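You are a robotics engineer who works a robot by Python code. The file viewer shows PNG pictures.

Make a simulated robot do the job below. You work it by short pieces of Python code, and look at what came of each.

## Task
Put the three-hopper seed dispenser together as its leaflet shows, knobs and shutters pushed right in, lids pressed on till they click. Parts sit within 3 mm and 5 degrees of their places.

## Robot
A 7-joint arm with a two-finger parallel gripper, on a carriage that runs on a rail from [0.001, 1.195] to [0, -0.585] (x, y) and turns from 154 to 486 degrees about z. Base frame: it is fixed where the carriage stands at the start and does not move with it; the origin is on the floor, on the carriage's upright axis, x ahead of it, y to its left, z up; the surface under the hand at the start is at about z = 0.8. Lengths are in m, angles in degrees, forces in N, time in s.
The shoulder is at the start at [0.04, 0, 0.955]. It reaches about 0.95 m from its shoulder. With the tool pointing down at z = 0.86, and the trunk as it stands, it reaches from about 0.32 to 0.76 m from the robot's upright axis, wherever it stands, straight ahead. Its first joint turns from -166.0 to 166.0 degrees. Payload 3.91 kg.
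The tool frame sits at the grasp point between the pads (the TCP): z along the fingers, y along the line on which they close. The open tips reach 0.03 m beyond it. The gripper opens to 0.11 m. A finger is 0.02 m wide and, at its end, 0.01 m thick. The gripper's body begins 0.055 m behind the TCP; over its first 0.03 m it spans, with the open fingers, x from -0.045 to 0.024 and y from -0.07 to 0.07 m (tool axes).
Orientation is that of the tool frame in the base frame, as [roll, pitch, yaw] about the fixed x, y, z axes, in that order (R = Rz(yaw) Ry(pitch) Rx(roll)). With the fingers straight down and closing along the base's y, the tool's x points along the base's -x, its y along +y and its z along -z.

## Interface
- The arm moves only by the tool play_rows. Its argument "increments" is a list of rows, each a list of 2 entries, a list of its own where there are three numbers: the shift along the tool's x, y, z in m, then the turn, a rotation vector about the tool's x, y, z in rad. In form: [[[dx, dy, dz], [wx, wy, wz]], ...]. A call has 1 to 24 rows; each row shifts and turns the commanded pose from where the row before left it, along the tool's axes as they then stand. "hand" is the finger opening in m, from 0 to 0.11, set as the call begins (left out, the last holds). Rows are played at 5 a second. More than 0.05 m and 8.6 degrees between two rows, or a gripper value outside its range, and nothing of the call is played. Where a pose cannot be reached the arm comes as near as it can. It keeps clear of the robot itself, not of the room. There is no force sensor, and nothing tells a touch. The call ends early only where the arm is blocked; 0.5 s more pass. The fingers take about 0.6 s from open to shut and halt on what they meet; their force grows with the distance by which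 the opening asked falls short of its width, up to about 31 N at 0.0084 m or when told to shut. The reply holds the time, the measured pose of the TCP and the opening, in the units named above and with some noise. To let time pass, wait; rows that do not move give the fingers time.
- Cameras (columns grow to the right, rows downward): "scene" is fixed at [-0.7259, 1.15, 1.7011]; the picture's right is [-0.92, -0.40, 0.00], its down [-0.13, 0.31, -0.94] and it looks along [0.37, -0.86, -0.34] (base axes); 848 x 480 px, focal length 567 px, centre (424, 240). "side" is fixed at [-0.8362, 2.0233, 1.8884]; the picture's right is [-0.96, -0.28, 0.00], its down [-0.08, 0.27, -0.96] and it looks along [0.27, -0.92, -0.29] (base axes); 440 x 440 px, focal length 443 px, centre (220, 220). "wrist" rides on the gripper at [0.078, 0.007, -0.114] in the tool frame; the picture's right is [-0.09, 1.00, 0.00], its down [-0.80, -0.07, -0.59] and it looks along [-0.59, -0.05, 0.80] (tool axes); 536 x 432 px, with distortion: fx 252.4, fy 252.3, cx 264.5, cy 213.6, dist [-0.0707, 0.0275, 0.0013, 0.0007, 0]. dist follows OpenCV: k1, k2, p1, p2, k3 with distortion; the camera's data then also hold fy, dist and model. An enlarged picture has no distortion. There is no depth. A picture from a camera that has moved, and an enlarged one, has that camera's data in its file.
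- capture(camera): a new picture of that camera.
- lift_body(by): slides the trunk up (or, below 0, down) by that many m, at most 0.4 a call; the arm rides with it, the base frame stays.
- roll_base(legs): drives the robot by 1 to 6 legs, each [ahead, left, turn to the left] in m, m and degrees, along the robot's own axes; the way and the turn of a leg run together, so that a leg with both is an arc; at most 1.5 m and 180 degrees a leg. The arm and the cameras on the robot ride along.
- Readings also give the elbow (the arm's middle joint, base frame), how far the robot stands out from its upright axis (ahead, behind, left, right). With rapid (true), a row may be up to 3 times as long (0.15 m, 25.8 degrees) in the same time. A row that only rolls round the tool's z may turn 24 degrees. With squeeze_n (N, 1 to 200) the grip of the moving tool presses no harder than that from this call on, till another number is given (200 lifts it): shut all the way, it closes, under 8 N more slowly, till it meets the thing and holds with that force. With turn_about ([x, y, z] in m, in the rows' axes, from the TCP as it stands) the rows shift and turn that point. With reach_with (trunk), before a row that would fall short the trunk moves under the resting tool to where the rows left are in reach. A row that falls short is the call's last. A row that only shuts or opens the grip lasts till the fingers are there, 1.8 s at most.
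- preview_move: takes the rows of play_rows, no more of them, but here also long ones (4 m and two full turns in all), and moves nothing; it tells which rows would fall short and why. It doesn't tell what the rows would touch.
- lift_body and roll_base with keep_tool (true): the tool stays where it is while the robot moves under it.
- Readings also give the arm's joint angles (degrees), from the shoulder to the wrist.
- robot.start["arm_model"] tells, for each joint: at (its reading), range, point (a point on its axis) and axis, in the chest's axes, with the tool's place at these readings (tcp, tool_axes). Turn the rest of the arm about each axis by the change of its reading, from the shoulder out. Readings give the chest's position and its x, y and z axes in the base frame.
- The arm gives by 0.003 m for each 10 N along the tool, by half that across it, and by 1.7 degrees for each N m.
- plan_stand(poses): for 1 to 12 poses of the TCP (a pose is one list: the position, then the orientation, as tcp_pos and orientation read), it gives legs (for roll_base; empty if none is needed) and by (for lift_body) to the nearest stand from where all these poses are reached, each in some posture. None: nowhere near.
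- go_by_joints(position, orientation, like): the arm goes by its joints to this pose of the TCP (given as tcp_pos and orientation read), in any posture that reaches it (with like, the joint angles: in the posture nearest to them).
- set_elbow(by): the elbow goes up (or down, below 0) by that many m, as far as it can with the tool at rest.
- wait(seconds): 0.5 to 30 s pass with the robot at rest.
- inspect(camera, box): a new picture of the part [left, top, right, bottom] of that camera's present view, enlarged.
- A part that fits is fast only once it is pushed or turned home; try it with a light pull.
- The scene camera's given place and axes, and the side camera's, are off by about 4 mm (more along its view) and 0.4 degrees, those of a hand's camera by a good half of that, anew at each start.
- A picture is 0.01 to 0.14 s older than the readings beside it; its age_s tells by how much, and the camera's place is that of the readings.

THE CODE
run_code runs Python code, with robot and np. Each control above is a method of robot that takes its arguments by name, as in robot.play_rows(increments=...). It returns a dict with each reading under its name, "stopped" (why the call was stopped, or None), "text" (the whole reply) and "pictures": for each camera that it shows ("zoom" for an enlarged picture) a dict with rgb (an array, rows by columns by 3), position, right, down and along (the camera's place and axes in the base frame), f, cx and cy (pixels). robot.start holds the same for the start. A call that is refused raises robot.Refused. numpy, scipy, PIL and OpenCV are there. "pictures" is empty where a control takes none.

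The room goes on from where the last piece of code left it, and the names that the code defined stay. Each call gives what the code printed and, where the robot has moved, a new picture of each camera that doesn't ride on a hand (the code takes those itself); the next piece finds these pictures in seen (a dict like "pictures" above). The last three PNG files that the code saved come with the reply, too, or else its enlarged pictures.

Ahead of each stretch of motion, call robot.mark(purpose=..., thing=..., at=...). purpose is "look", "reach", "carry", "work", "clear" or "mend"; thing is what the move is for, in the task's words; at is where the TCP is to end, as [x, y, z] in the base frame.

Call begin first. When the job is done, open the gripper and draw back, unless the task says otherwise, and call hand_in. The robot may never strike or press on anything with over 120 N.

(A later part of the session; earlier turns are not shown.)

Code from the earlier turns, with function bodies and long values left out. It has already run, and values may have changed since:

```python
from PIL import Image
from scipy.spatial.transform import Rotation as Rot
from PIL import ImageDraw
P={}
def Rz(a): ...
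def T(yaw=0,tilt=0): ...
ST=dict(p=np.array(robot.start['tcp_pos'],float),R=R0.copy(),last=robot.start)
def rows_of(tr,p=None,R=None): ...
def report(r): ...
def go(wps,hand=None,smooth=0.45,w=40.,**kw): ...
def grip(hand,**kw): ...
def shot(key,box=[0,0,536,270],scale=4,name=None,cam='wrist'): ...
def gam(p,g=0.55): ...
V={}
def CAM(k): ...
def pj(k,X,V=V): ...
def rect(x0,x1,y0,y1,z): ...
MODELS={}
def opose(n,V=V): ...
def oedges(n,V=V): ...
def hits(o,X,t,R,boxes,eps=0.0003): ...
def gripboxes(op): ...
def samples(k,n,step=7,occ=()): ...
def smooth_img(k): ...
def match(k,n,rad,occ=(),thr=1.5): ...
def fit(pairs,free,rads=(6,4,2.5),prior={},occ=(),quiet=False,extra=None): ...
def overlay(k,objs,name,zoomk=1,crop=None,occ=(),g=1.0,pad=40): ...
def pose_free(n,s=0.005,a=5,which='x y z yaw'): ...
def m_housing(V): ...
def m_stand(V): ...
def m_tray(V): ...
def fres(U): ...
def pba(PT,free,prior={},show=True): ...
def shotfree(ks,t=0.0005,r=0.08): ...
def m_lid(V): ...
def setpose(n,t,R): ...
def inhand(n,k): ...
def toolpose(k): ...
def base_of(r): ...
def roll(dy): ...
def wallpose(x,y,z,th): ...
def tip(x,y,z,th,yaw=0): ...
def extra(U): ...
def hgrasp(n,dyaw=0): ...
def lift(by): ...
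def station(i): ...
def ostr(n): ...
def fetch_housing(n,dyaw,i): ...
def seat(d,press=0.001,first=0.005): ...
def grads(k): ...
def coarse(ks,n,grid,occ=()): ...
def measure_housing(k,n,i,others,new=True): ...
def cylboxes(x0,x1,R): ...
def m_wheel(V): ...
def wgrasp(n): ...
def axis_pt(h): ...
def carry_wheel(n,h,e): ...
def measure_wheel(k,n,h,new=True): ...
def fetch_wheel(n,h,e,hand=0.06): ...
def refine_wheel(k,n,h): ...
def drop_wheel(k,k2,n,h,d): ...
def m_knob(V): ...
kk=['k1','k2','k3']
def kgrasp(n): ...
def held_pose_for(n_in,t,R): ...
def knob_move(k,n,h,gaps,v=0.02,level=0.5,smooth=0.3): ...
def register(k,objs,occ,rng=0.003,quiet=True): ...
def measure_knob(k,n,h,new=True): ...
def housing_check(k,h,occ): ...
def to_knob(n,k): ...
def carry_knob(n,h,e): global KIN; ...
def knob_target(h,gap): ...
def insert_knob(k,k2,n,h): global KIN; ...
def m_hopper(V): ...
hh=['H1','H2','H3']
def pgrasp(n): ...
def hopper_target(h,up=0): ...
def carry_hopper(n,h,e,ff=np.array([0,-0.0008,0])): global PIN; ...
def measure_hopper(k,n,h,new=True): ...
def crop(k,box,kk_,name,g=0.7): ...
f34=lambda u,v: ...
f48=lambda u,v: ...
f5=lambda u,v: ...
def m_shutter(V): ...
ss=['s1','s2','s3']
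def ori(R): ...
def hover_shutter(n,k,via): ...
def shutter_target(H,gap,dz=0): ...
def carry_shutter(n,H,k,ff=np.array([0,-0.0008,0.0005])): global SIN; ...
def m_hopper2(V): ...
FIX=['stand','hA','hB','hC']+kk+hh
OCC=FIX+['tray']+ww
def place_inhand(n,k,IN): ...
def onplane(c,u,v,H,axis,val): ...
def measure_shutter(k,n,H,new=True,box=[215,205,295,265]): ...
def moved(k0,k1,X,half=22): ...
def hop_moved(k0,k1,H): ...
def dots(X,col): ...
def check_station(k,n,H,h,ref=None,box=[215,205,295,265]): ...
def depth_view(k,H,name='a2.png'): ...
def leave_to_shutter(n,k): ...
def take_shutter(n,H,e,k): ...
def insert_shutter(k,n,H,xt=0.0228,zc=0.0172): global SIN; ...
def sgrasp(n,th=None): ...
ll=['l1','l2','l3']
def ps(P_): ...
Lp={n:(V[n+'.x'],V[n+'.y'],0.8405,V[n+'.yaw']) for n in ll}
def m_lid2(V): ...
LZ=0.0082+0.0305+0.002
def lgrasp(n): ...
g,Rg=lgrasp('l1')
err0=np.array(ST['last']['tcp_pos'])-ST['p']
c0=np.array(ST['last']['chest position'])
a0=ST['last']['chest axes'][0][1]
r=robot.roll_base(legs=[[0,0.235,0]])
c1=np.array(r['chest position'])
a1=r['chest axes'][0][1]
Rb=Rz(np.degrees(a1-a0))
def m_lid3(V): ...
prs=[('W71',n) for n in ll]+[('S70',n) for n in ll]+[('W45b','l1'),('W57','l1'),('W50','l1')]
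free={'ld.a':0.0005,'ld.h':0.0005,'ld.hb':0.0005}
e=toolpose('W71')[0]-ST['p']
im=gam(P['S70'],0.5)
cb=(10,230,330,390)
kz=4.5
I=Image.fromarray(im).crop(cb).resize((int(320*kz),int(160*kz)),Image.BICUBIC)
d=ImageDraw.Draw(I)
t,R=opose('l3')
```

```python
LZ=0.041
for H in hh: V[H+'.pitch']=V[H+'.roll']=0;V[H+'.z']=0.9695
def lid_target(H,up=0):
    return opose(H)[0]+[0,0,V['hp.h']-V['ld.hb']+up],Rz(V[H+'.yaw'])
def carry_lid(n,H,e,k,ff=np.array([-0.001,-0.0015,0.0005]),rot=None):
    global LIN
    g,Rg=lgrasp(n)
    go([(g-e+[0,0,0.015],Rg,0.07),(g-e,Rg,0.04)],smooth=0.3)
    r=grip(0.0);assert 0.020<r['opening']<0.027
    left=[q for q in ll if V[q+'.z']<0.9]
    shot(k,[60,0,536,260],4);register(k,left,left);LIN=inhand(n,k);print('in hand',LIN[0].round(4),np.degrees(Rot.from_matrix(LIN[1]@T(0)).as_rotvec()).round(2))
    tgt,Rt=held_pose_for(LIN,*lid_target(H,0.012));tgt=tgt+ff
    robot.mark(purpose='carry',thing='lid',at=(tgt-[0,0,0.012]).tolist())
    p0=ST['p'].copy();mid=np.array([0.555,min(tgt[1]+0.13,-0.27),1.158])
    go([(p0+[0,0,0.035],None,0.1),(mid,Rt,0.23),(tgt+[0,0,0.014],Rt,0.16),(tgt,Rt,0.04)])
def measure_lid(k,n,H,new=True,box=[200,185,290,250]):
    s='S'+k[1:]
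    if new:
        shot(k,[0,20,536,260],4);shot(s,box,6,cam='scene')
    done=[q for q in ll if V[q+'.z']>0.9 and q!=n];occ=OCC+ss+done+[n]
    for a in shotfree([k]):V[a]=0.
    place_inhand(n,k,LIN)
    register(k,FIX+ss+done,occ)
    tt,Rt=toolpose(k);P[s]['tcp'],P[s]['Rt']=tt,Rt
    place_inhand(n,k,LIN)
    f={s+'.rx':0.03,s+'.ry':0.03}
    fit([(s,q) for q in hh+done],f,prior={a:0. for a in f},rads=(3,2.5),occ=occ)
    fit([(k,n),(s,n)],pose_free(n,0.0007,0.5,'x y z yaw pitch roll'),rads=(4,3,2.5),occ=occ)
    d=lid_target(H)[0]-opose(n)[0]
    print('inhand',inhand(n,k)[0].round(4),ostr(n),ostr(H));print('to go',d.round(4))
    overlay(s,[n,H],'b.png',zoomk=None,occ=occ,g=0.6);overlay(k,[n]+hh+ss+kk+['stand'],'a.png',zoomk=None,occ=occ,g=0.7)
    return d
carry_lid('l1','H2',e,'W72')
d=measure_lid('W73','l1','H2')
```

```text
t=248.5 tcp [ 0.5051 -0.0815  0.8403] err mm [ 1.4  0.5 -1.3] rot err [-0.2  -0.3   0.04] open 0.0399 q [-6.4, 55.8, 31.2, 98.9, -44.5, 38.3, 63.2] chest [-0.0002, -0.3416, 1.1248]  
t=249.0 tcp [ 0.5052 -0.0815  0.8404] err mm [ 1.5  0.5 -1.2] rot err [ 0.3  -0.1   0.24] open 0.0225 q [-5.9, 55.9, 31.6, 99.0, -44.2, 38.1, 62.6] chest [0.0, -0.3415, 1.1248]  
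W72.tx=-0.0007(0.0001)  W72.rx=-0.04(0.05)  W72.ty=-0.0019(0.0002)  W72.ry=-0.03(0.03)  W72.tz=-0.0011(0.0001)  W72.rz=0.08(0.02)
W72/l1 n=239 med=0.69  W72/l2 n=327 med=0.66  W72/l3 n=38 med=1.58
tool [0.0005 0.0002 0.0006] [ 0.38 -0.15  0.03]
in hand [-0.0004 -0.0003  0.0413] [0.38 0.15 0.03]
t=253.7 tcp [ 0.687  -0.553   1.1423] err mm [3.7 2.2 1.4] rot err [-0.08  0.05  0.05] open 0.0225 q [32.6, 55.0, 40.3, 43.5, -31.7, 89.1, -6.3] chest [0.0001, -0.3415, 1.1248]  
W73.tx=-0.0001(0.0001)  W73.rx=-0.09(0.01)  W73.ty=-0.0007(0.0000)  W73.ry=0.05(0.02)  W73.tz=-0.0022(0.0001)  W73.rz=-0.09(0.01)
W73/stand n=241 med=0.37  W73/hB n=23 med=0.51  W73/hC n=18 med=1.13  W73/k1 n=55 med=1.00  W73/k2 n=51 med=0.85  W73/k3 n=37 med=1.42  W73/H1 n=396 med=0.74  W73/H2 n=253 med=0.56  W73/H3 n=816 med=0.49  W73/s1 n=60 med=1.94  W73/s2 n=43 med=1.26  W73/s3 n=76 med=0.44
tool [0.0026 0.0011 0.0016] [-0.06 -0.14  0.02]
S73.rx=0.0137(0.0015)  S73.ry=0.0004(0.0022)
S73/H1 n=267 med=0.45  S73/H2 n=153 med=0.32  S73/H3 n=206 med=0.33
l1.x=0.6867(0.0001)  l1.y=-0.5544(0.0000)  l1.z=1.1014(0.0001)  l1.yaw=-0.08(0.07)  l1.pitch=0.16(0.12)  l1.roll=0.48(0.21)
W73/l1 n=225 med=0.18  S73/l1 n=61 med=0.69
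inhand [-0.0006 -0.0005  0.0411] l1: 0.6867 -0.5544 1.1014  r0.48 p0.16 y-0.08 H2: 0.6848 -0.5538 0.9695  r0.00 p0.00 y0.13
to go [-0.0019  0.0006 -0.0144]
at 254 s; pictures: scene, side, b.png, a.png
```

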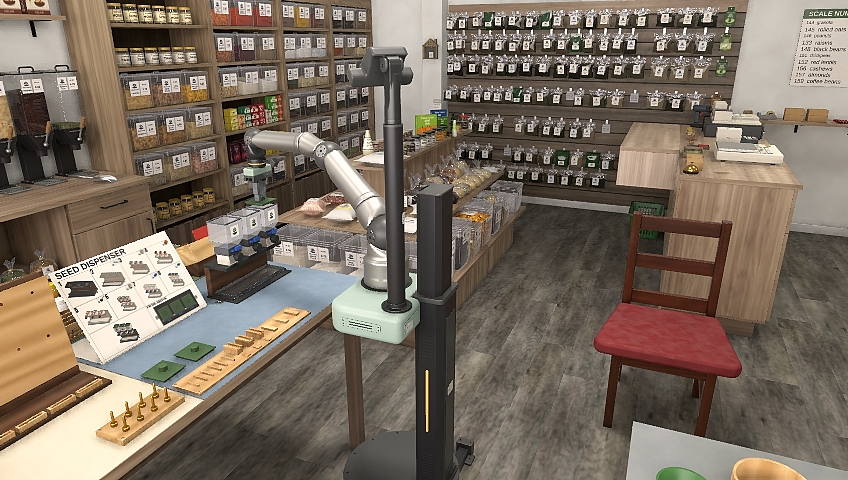

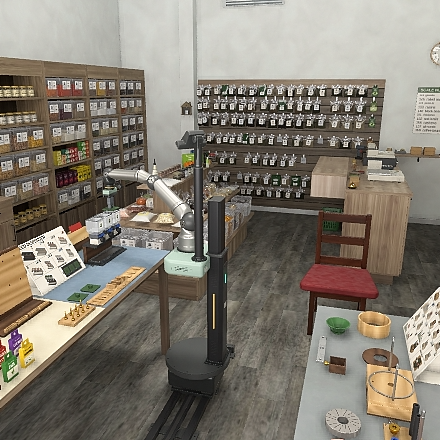

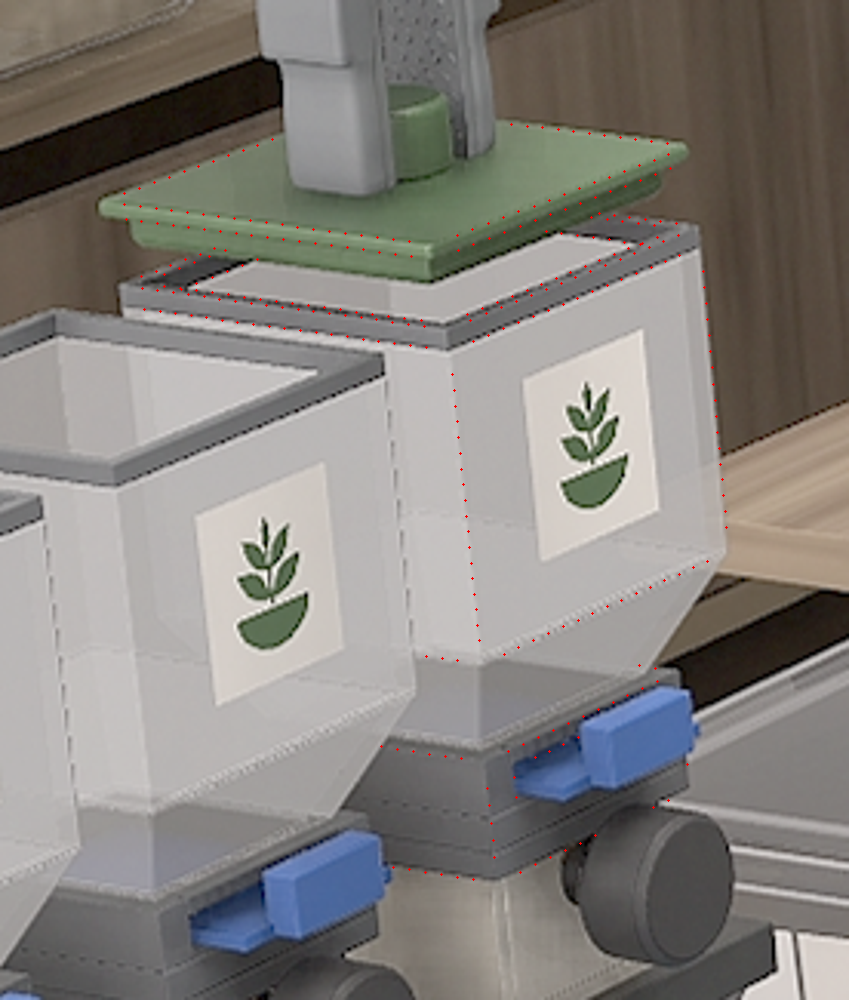

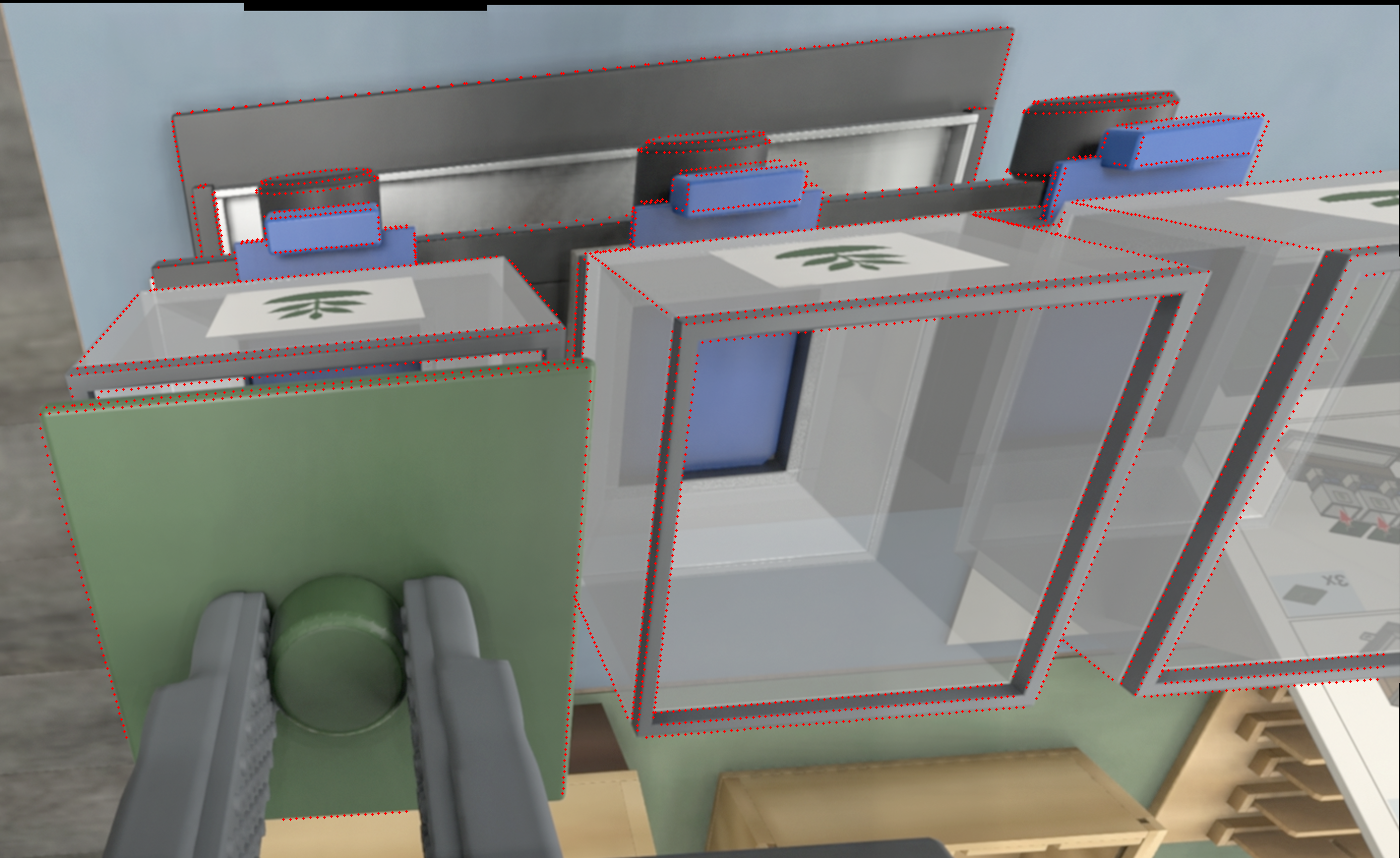

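```python
LIN=inhand('l1','W73')
print(seat(d,press=0.0,first=0.006))
d2=measure_lid('W74','l1','H2')
hop_moved('S73','S74','H2')
```

```text
t=254.7 tcp [ 0.6842 -0.5526  1.1286] err mm [2.7 2.  2. ] rot err [-0.18 -0.15 -0.15] open 0.0225 q [34.5, 55.0, 42.8, 47.5, -33.8, 86.6, -4.5] chest [0.0001, -0.3399, 1.1266]  
[0.0027 0.002  0.002 ]
W74.tx=0.0003(0.0001)  W74.rx=-0.04(0.01)  W74.ty=-0.0008(0.0000)  W74.ry=0.11(0.02)  W74.tz=-0.0021(0.0001)  W74.rz=-0.11(0.01)
W74/stand n=248 med=0.31  W74/hA n=1 med=0.84  W74/hB n=20 med=0.65  W74/hC n=22 med=1.00  W74/k1 n=57 med=1.31  W74/k2 n=52 med=0.99  W74/k3 n=34 med=1.57  W74/H1 n=354 med=0.83  W74/H2 n=197 med=1.28  W74/H3 n=878 med=0.48  W74/s1 n=65 med=1.89  W74/s2 n=43 med=1.30  W74/s3 n=60 med=1.53
tool [0.0021 0.0016 0.0021] [-0.25 -0.26  0.06]
S74.rx=0.0157(0.0015)  S74.ry=0.0011(0.0022)
S74/H1 n=267 med=0.39  S74/H2 n=111 med=0.33  S74/H3 n=206 med=0.35
l1.x=0.6846(0.0001)  l1.y=-0.5534(0.0000)  l1.z=1.0872(0.0001)  l1.yaw=-0.08(0.07)  l1.pitch=-0.17(0.11)  l1.roll=0.33(0.22)
W74/l1 n=238 med=0.17  S74/l1 n=61 med=0.88
inhand [-0.0007 -0.0004  0.0415] l1: 0.6846 -0.5534 1.0872  r0.33 p-0.17 y-0.08 H2: 0.6848 -0.5538 0.9695  r0.00 p0.00 y0.13
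to go [ 0.0002 -0.0004 -0.0001]
H2 moved mm (right,down): rim corner, collar corner, housing foot [(-9.77, 1.32, 0.784), (-0.1, 0.34, 0.984), (-0.01, 0.05, 0.994)]
at 255 s; pictures: scene, side, b.png, a.png
```

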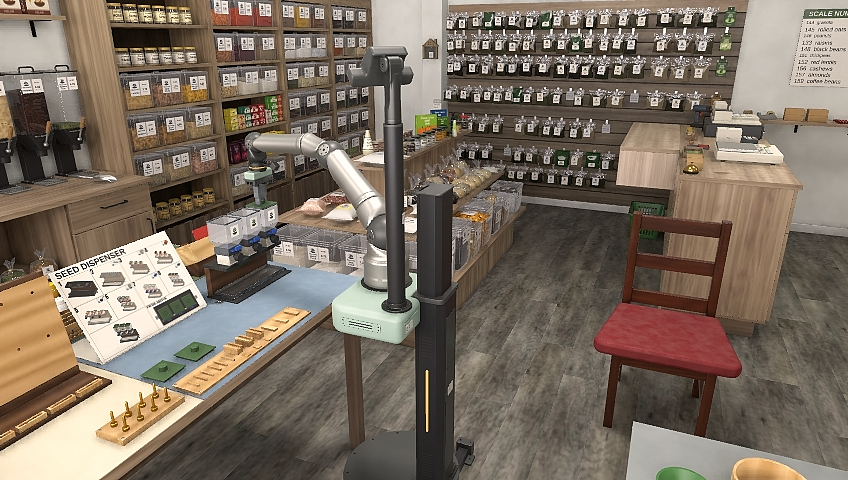

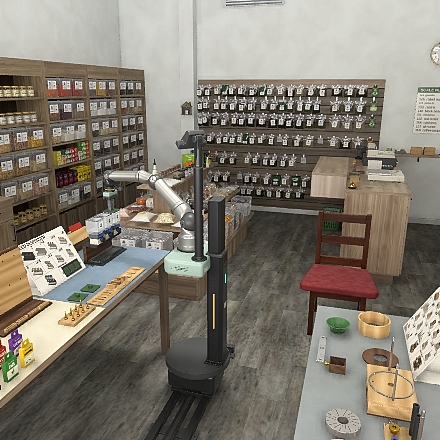

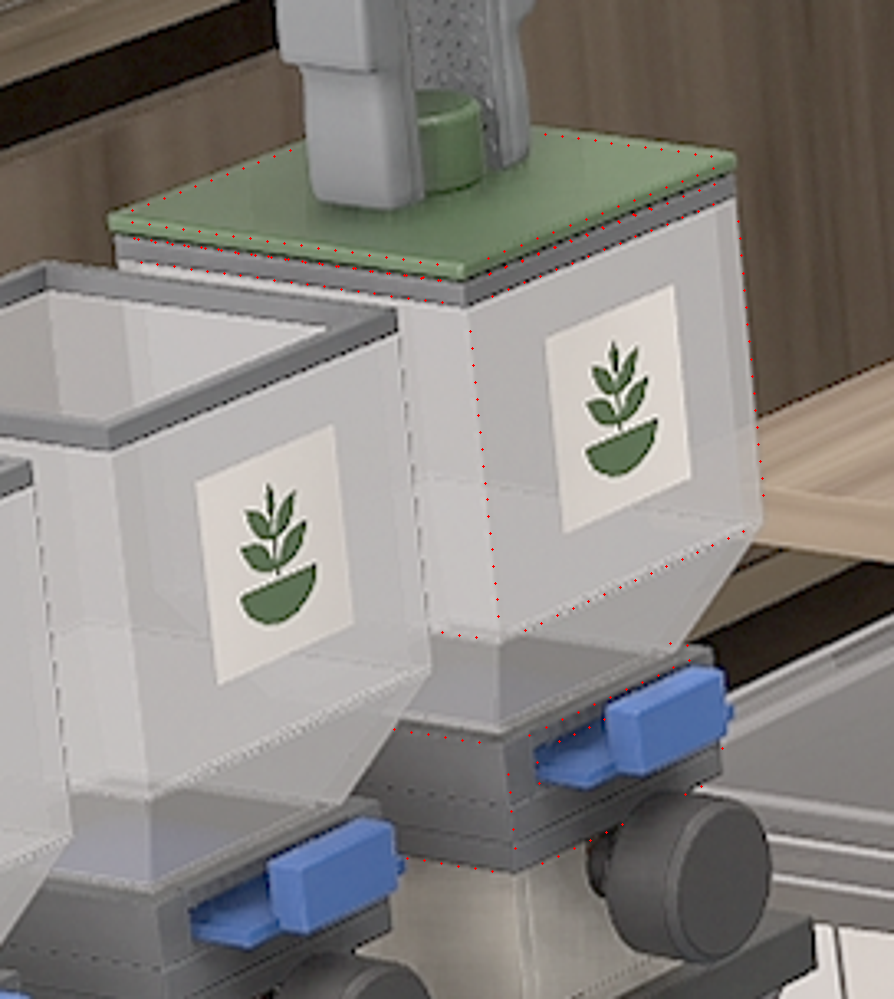

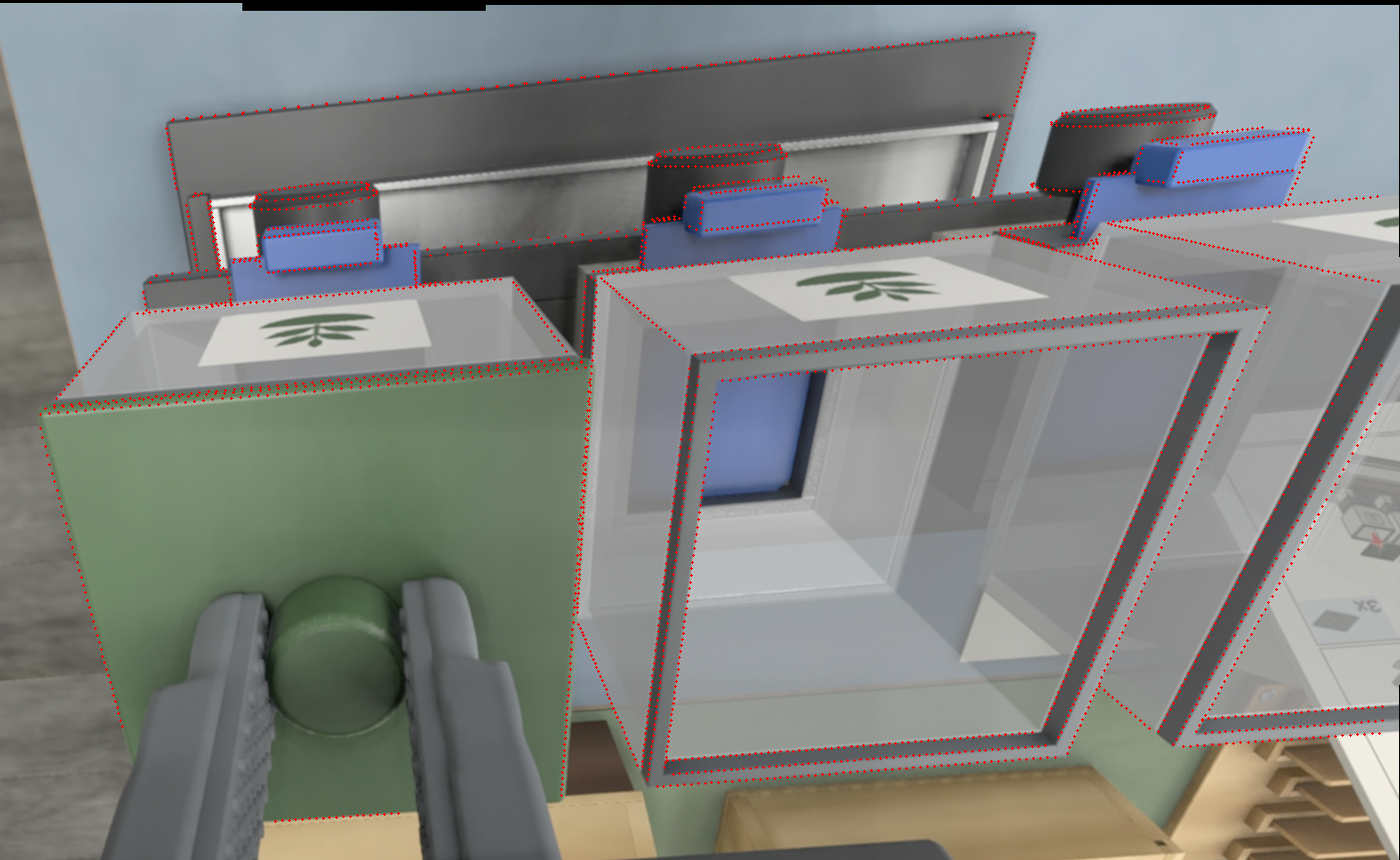

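```python
pL=ST['p'].copy()
robot.mark(purpose='work',thing='lid',at=(pL-[0,0,0.008]).tolist())
go([(pL+[0,0,-0.008],None,0.015)],smooth=0.2)
d3=measure_lid('W75','l1','H2')
def shift(k0,k1,X,half=16): return moved(k0,k1,X,half)
t=opose('H2')[0]
print('label, lid corner, handle',shift('S74','S75',[t+[-0.042,0,0.085],t+[-0.042,-0.04,0.124],t+[-0.05,0,0.025]]))
```

```text
t=255.8 tcp [ 0.6837 -0.5529  1.1283] err mm [2.2 1.7 9.7] rot err [-0.28 -0.35 -0.05] open 0.0225 q [34.6, 55.0, 42.8, 47.6, -33.7, 86.3, -4.5] chest [-0.0011, -0.3403, 1.1259]  
W75.tx=-0.0001(0.0001)  W75.rx=-0.10(0.01)  W75.ty=-0.0005(0.0000)  W75.ry=0.07(0.02)  W75.tz=-0.0012(0.0001)  W75.rz=-0.09(0.01)
W75/stand n=249 med=0.30  W75/hA n=1 med=0.39  W75/hB n=19 med=0.38  W75/hC n=22 med=1.01  W75/k1 n=60 med=1.24  W75/k2 n=53 med=0.65  W75/k3 n=25 med=1.64  W75/H1 n=350 med=0.58  W75/H2 n=115 med=0.66  W75/H3 n=878 med=0.40  W75/s1 n=62 med=1.91  W75/s2 n=38 med=1.30  W75/s3 n=44 med=0.75
tool [0.0016 0.0012 0.0098] [-0.25 -0.48  0.04]
S75.rx=0.0159(0.0016)  S75.ry=-0.0010(0.0022)
S75/H1 n=267 med=0.34  S75/H2 n=104 med=0.37  S75/H3 n=206 med=0.39
l1.x=0.6842(0.0001)  l1.y=-0.5537(0.0000)  l1.z=1.0871(0.0001)  l1.yaw=-0.08(0.07)  l1.pitch=-0.27(0.12)  l1.roll=0.32(0.21)
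W75/l1 n=239 med=0.19  S75/l1 n=61 med=0.54
inhand [-0.0006 -0.0005  0.0413] l1: 0.6842 -0.5537 1.0871  r0.32 p-0.27 y-0.08 H2: 0.6848 -0.5538 0.9695  r0.00 p0.00 y0.13
to go [ 0.0006 -0.     -0.    ]
label, lid corner, handle [(0.37, 0.23, 0.951), (-0.05, 0.41, 0.968), (0.11, 0.03, 0.997)]
at 256 s; pictures: scene, side, b.png, a.png
```

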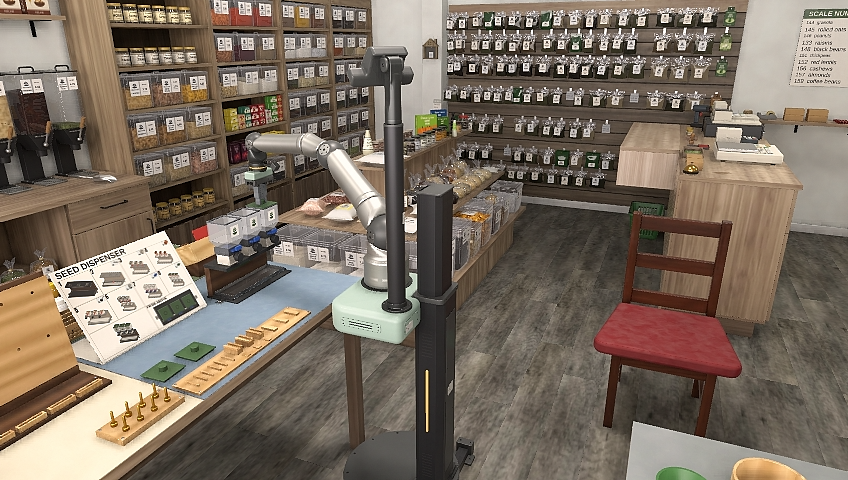

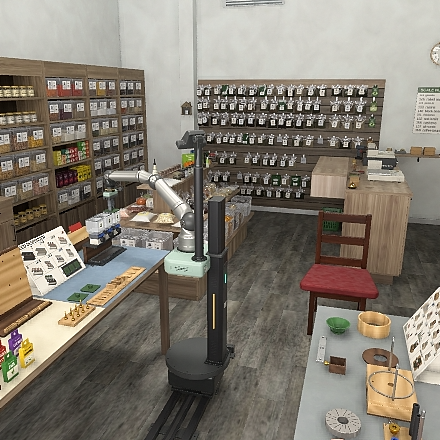

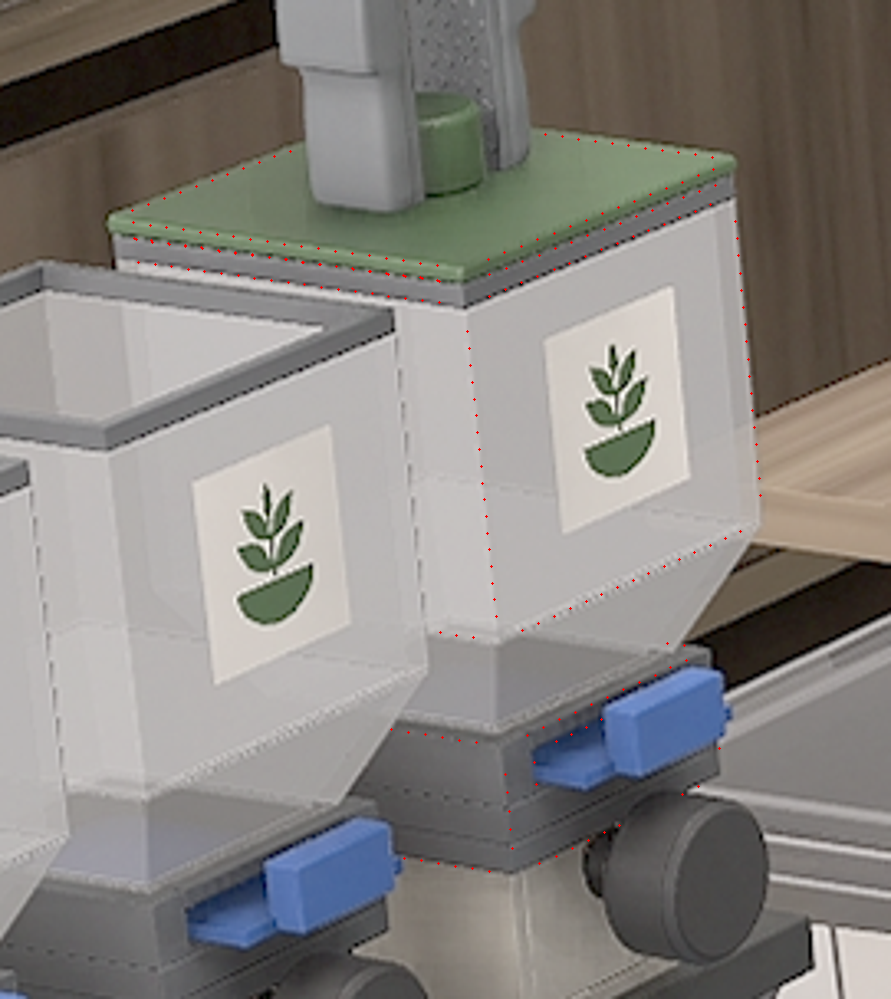

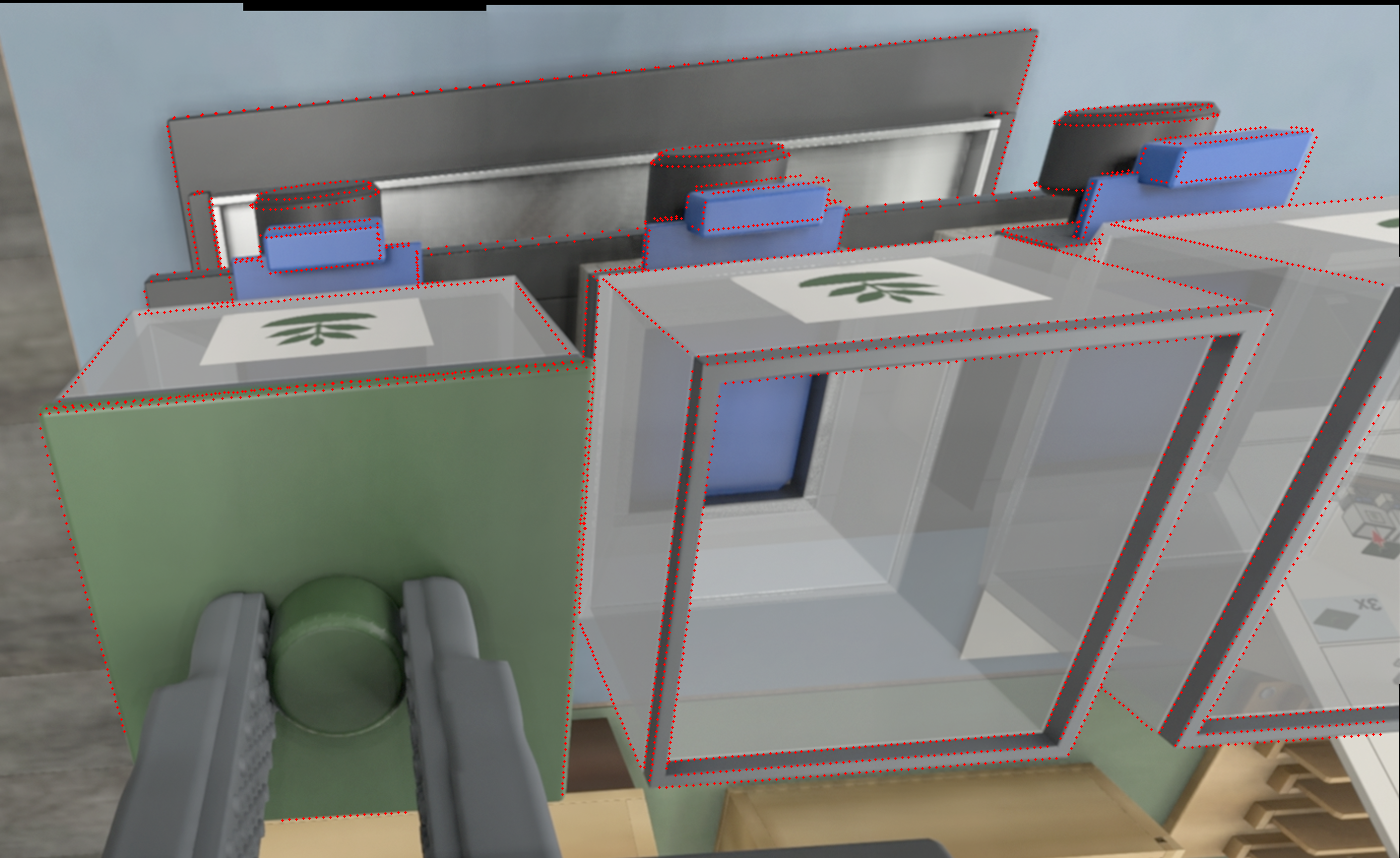

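```python
robot.mark(purpose='work',thing='lid',at=(pL+[0,0,0.003]).tolist())
go([(pL+[0,0,0.0],None,0.02),(pL+[0,0,0.0032],None,0.008)],smooth=0.2)
shot('S76',[200,185,290,250],6,cam='scene')
print('label, lid corner, handle, housing',shift('S75','S76',[t+[-0.042,0,0.085],t+[-0.042,-0.04,0.124],t+[-0.05,0,0.025],t+[-0.056,0,-0.012]]))
crop('S76',(330,60,680,440),2.6,'a1.png',g=0.6)
```

```text
t=256.9 tcp [ 0.6837 -0.5523  1.1284] err mm [ 2.2  2.3 -1.4] rot err [-0.38 -0.16  0.05] open 0.0225 q [34.6, 54.7, 42.6, 47.9, -33.5, 86.3, -4.5] chest [0.0008, -0.3409, 1.1259]  
label, lid corner, handle, housing [(-0.21, 0.06, 0.952), (0.02, -0.04, 0.986), (-0.02, 0.02, 1.0), (-0.17, -0.0, 0.996)]
at 257 s; pictures: scene, side, a1.png
```

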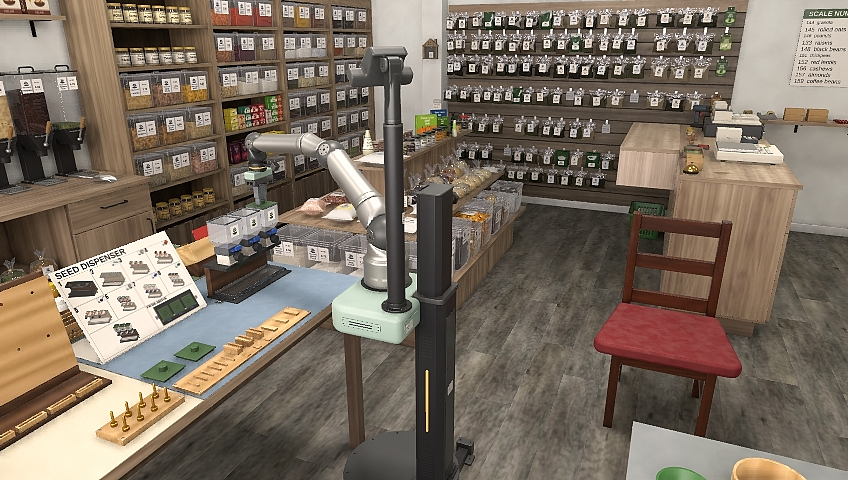

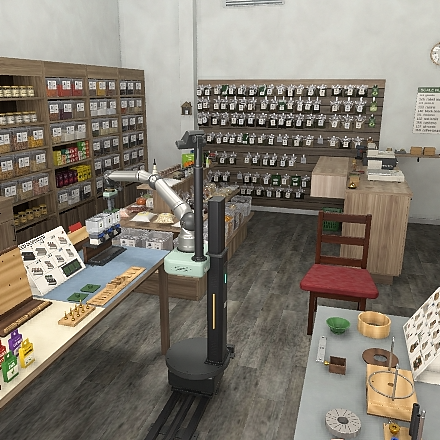

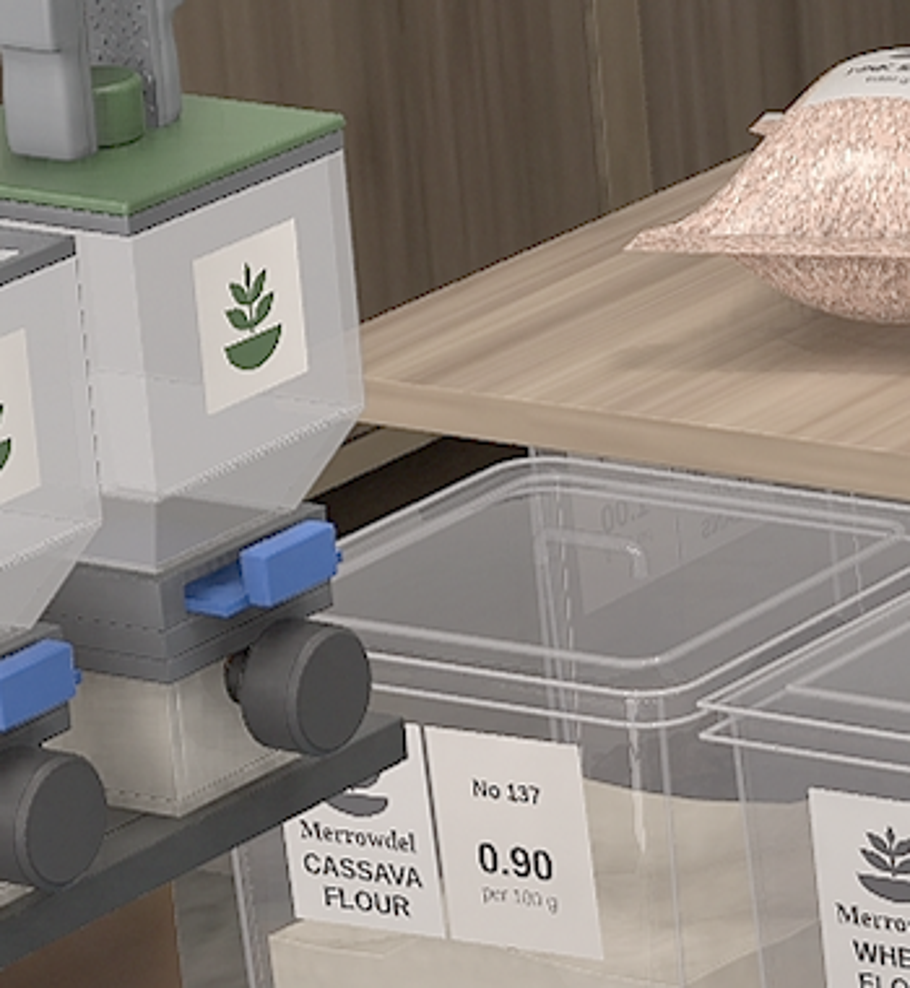

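```python
go([(pL+[0,0,0.0057],None,0.008)],smooth=0.2)
shot('S77',[200,185,290,250],6,cam='scene')
print('label, lid corner, handle, knob',shift('S75','S77',[t+[-0.042,0,0.085],t+[-0.042,-0.04,0.124],t+[-0.05,0,0.025],t+[-0.056,0,-0.012]]))
crop('S77',(200,60,550,440),2.6,'a1.png',g=0.6)
```

```text
t=257.9 tcp [ 0.6847 -0.5518  1.1311] err mm [ 3.2  2.8 -1.2] rot err [-0.28 -0.06  0.05] open 0.0225 q [34.4, 54.8, 42.5, 47.1, -33.4, 87.0, -4.7] chest [0.0008, -0.3409, 1.1261]  
label, lid corner, handle, knob [(-0.81, -2.5, 0.968), (-0.42, -2.51, 0.971), (0.11, -0.46, 0.874), (-0.36, -0.06, 0.997)]
at 258 s; pictures: scene, side, a1.png
```

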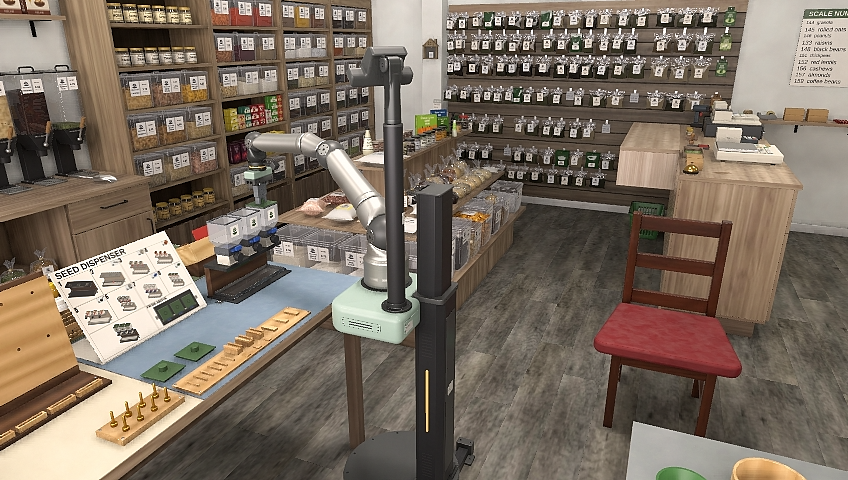

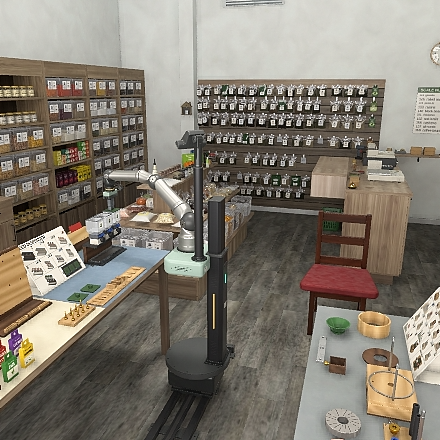

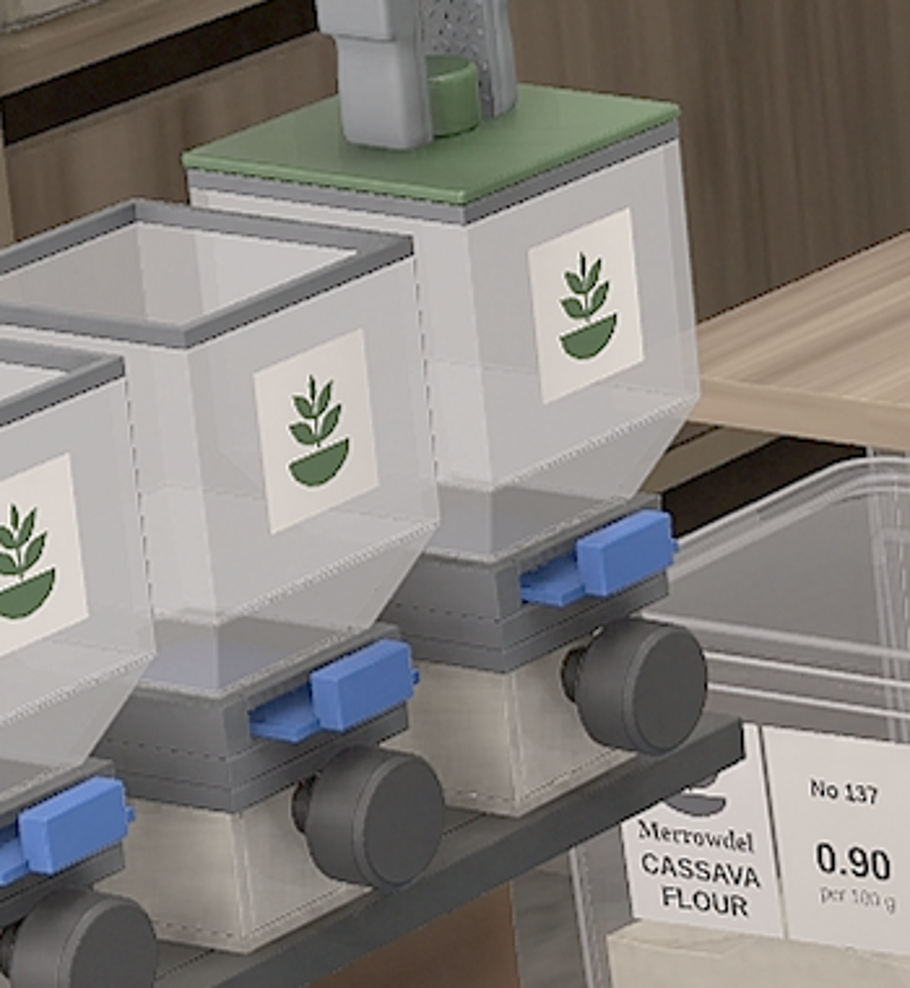

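```python
def set_back_and_leave(H,n):
    robot.mark(purpose='work',thing='lid',at=pL.tolist())
    go([(pL+[0,0,-0.0012],None,0.012)],smooth=0.2)
    robot.mark(purpose='clear',thing='lid',at=(pL+[0,0,0.03]).tolist())
    grip(0.04)
    setpose(n,*lid_target(H))
def to_lid(n,k):
    p0=ST['p'].copy();g,Rg=lgrasp(n)
    robot.mark(purpose='reach',thing='lid',at=g.tolist())
    go([(p0+[0,0,0.026],None,0.08),(p0+[-0.035,0.02,0.032],None,0.14),(np.array([0.555,min(p0[1]+0.14,-0.27),1.14]),None,0.22),(g+[0.003,-0.015,0.075],Rg,0.23),(g+[-0.001,-0.0005,0.035],Rg,0.1)])
    left=[q for q in ll if V[q+'.z']<0.9]
    shot(k,[60,0,536,260],4);e=register(k,left,left)
    overlay(k,left,'c.png',zoomk=None,occ=left,g=0.7,pad=100);return e
set_back_and_leave('H2','l1')
e=to_lid('l2','W78')
shot('S78',[200,185,290,250],6,cam='scene')
print('label, lid corner, handle, knob',shift('S75','S78',[t+[-0.042,0,0.085],t+[-0.042,-0.04,0.124],t+[-0.05,0,0.025],t+[-0.056,0,-0.012]]))
crop('S78',(80,60,550,500),2.2,'a1.png',g=0.6)
```

```text
t=258.9 tcp [ 0.684  -0.5531  1.1277] err mm [2.5 1.5 2.3] rot err [-0.28 -0.06  0.05] open 0.0225 q [34.2, 55.2, 42.3, 47.0, -33.5, 86.8, -4.8] chest [0.0003, -0.3408, 1.1262]  
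t=259.5 tcp [ 0.6834 -0.5506  1.1283] err mm [1.9 4.  2.9] rot err [-0.48 -0.16  0.05] open 0.0401 q [34.3, 54.9, 42.4, 47.6, -33.4, 86.4, -4.6] chest [0.0004, -0.3406, 1.1261]  
t=264.2 tcp [0.5029 0.0331 0.8765] err mm [ 0.8 -0.1 -0.4] rot err [ 0.11 -0.2  -0.02] open 0.0395 q [-16.6, 58.9, 35.0, 85.1, -40.7, 49.0, 64.4] chest [0.0007, -0.3407, 1.1257]  
W78.tx=-0.0003(0.0002)  W78.rx=-0.00(0.06)  W78.ty=-0.0010(0.0002)  W78.ry=0.02(0.05)  W78.tz=-0.0025(0.0001)  W78.rz=-0.04(0.02)
W78/l2 n=223 med=0.41  W78/l3 n=299 med=0.41
tool [-0.     -0.0007  0.0003] [ 0.08 -0.18  0.02]
label, lid corner, handle, knob [(-0.93, -0.11, 0.914), (-0.36, -0.2, 0.85), (-0.43, 0.06, 0.993), (-0.25, -0.01, 0.992)]
at 264 s; pictures: scene, side, c.png, a1.png
```

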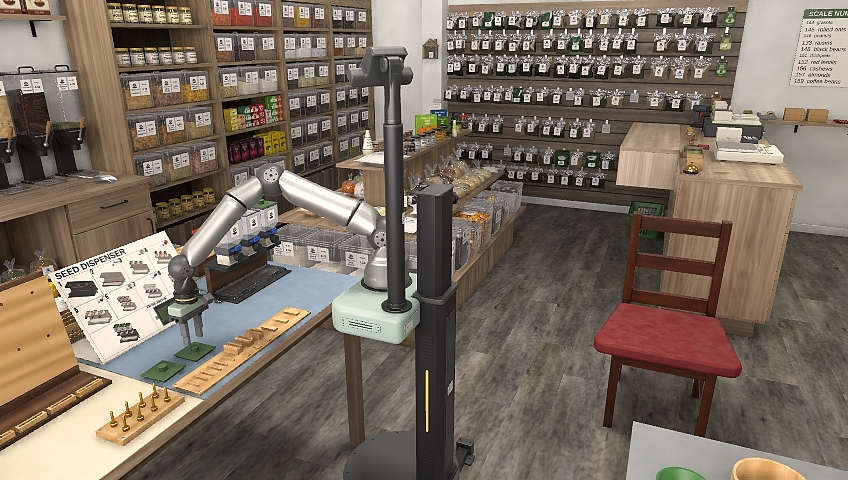

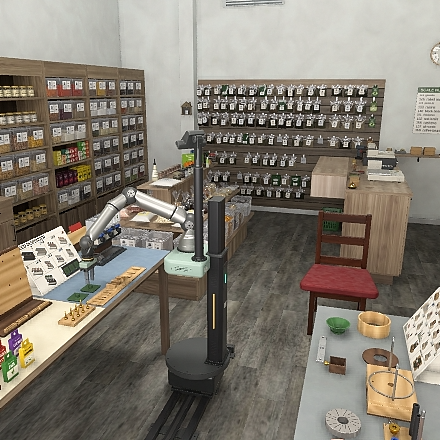

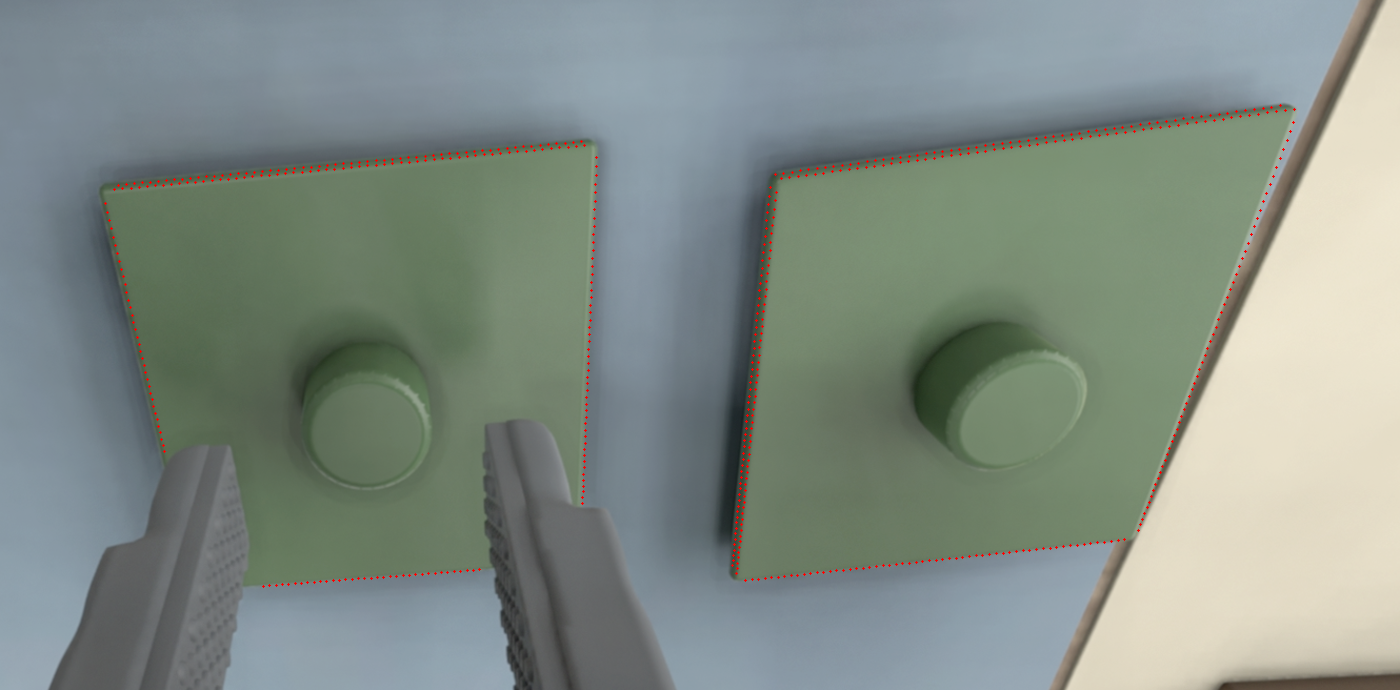

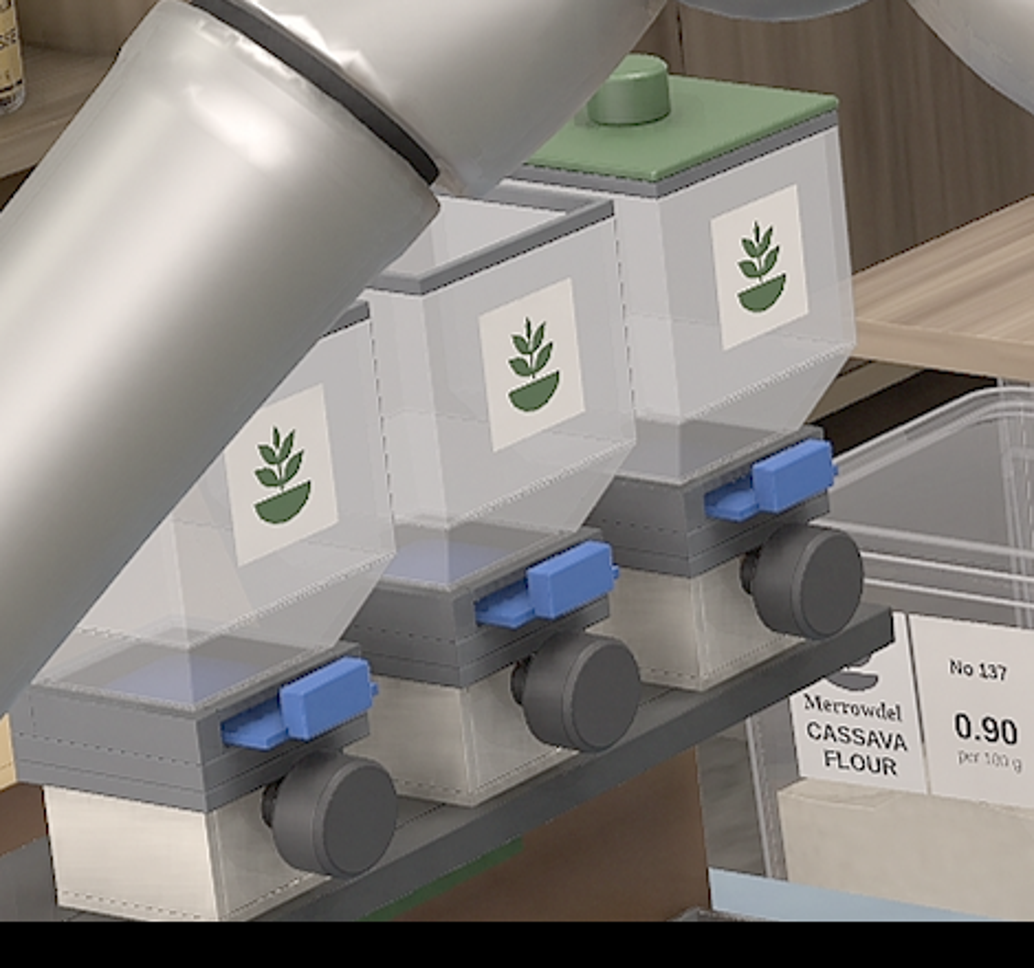

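```python
carry_lid('l2','H3',e,'W79',ff=np.array([-0.0022,-0.0013,-0.0005]))
d=measure_lid('W80','l2','H3')
```

```text
t=265.5 tcp [0.5055 0.0358 0.8414] err mm [ 2.4  1.3 -0.2] rot err [ 0.11 -0.2  -0.02] open 0.0395 q [-17.4, 62.6, 33.9, 83.6, -42.7, 47.0, 65.3] chest [0.0003, -0.3421, 1.1226]  
t=266.1 tcp [0.5056 0.0359 0.8417] err mm [2.5 1.4 0.1] rot err [ 0.11 -0.2  -0.02] open 0.0223 q [-17.5, 62.5, 33.9, 83.6, -42.7, 47.0, 65.3] chest [0.0002, -0.3421, 1.1226]  
W79.tx=-0.0006(0.0001)  W79.rx=0.10(0.05)  W79.ty=-0.0004(0.0002)  W79.ry=0.11(0.04)  W79.tz=-0.0017(0.0001)  W79.rz=-0.01(0.02)
W79/l2 n=234 med=0.67  W79/l3 n=312 med=0.34
tool [ 0.0006 -0.0003  0.0012] [ 0.1  -0.18 -0.03]
in hand [ 0.0007 -0.0005  0.0419] [ 0.1   0.19 -0.03]
t=271.0 tcp [ 0.6875 -0.4485  1.1393] err mm [ 3.8  3.2 -1.2] rot err [ 0.01 -0.31  0.24] open 0.0223 q [28.7, 49.9, 42.9, 55.7, -31.4, 83.8, 5.1] chest [0.0002, -0.3409, 1.1239]  
W80.tx=0.0000(0.0001)  W80.rx=-0.16(0.01)  W80.ty=-0.0022(0.0000)  W80.ry=0.03(0.02)  W80.tz=-0.0019(0.0000)  W80.rz=-0.01(0.01)
W80/stand n=202 med=0.26  W80/hA n=12 med=2.32  W80/hB n=1 med=0.76  W80/hC n=23 med=1.03  W80/k1 n=46 med=1.21  W80/k2 n=46 med=0.58  W80/k3 n=25 med=1.52  W80/H1 n=822 med=0.61  W80/H2 n=222 med=0.81  W80/H3 n=251 med=0.53  W80/s1 n=63 med=1.66  W80/s2 n=43 med=0.73  W80/s3 n=60 med=0.68  W80/l1 n=246 med=1.20
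tool [0.002  0.0024 0.0003] [-0.05 -0.43  0.17]
S80.rx=0.0128(0.0017)  S80.ry=0.0029(0.0024)
S80/H1 n=267 med=0.51  S80/H2 n=93 med=0.62  S80/H3 n=154 med=0.37  S80/l1 n=45 med=0.48
l2.x=0.6855(0.0001)  l2.y=-0.4497(0.0000)  l2.z=1.0992(0.0001)  l2.yaw=0.27(0.06)  l2.pitch=-0.34(0.10)  l2.roll=0.31(0.21)
W80/l2 n=240 med=0.16  S80/l2 n=61 med=0.49
inhand [ 0.0006 -0.0004  0.0416] l2: 0.6855 -0.4497 1.0992  r0.31 p-0.34 y0.27 H3: 0.6853 -0.4508 0.9695  r0.00 p0.00 y0.50
to go [-0.0002 -0.0011 -0.0121]
at 271 s; pictures: scene, side, b.png, a.png
```

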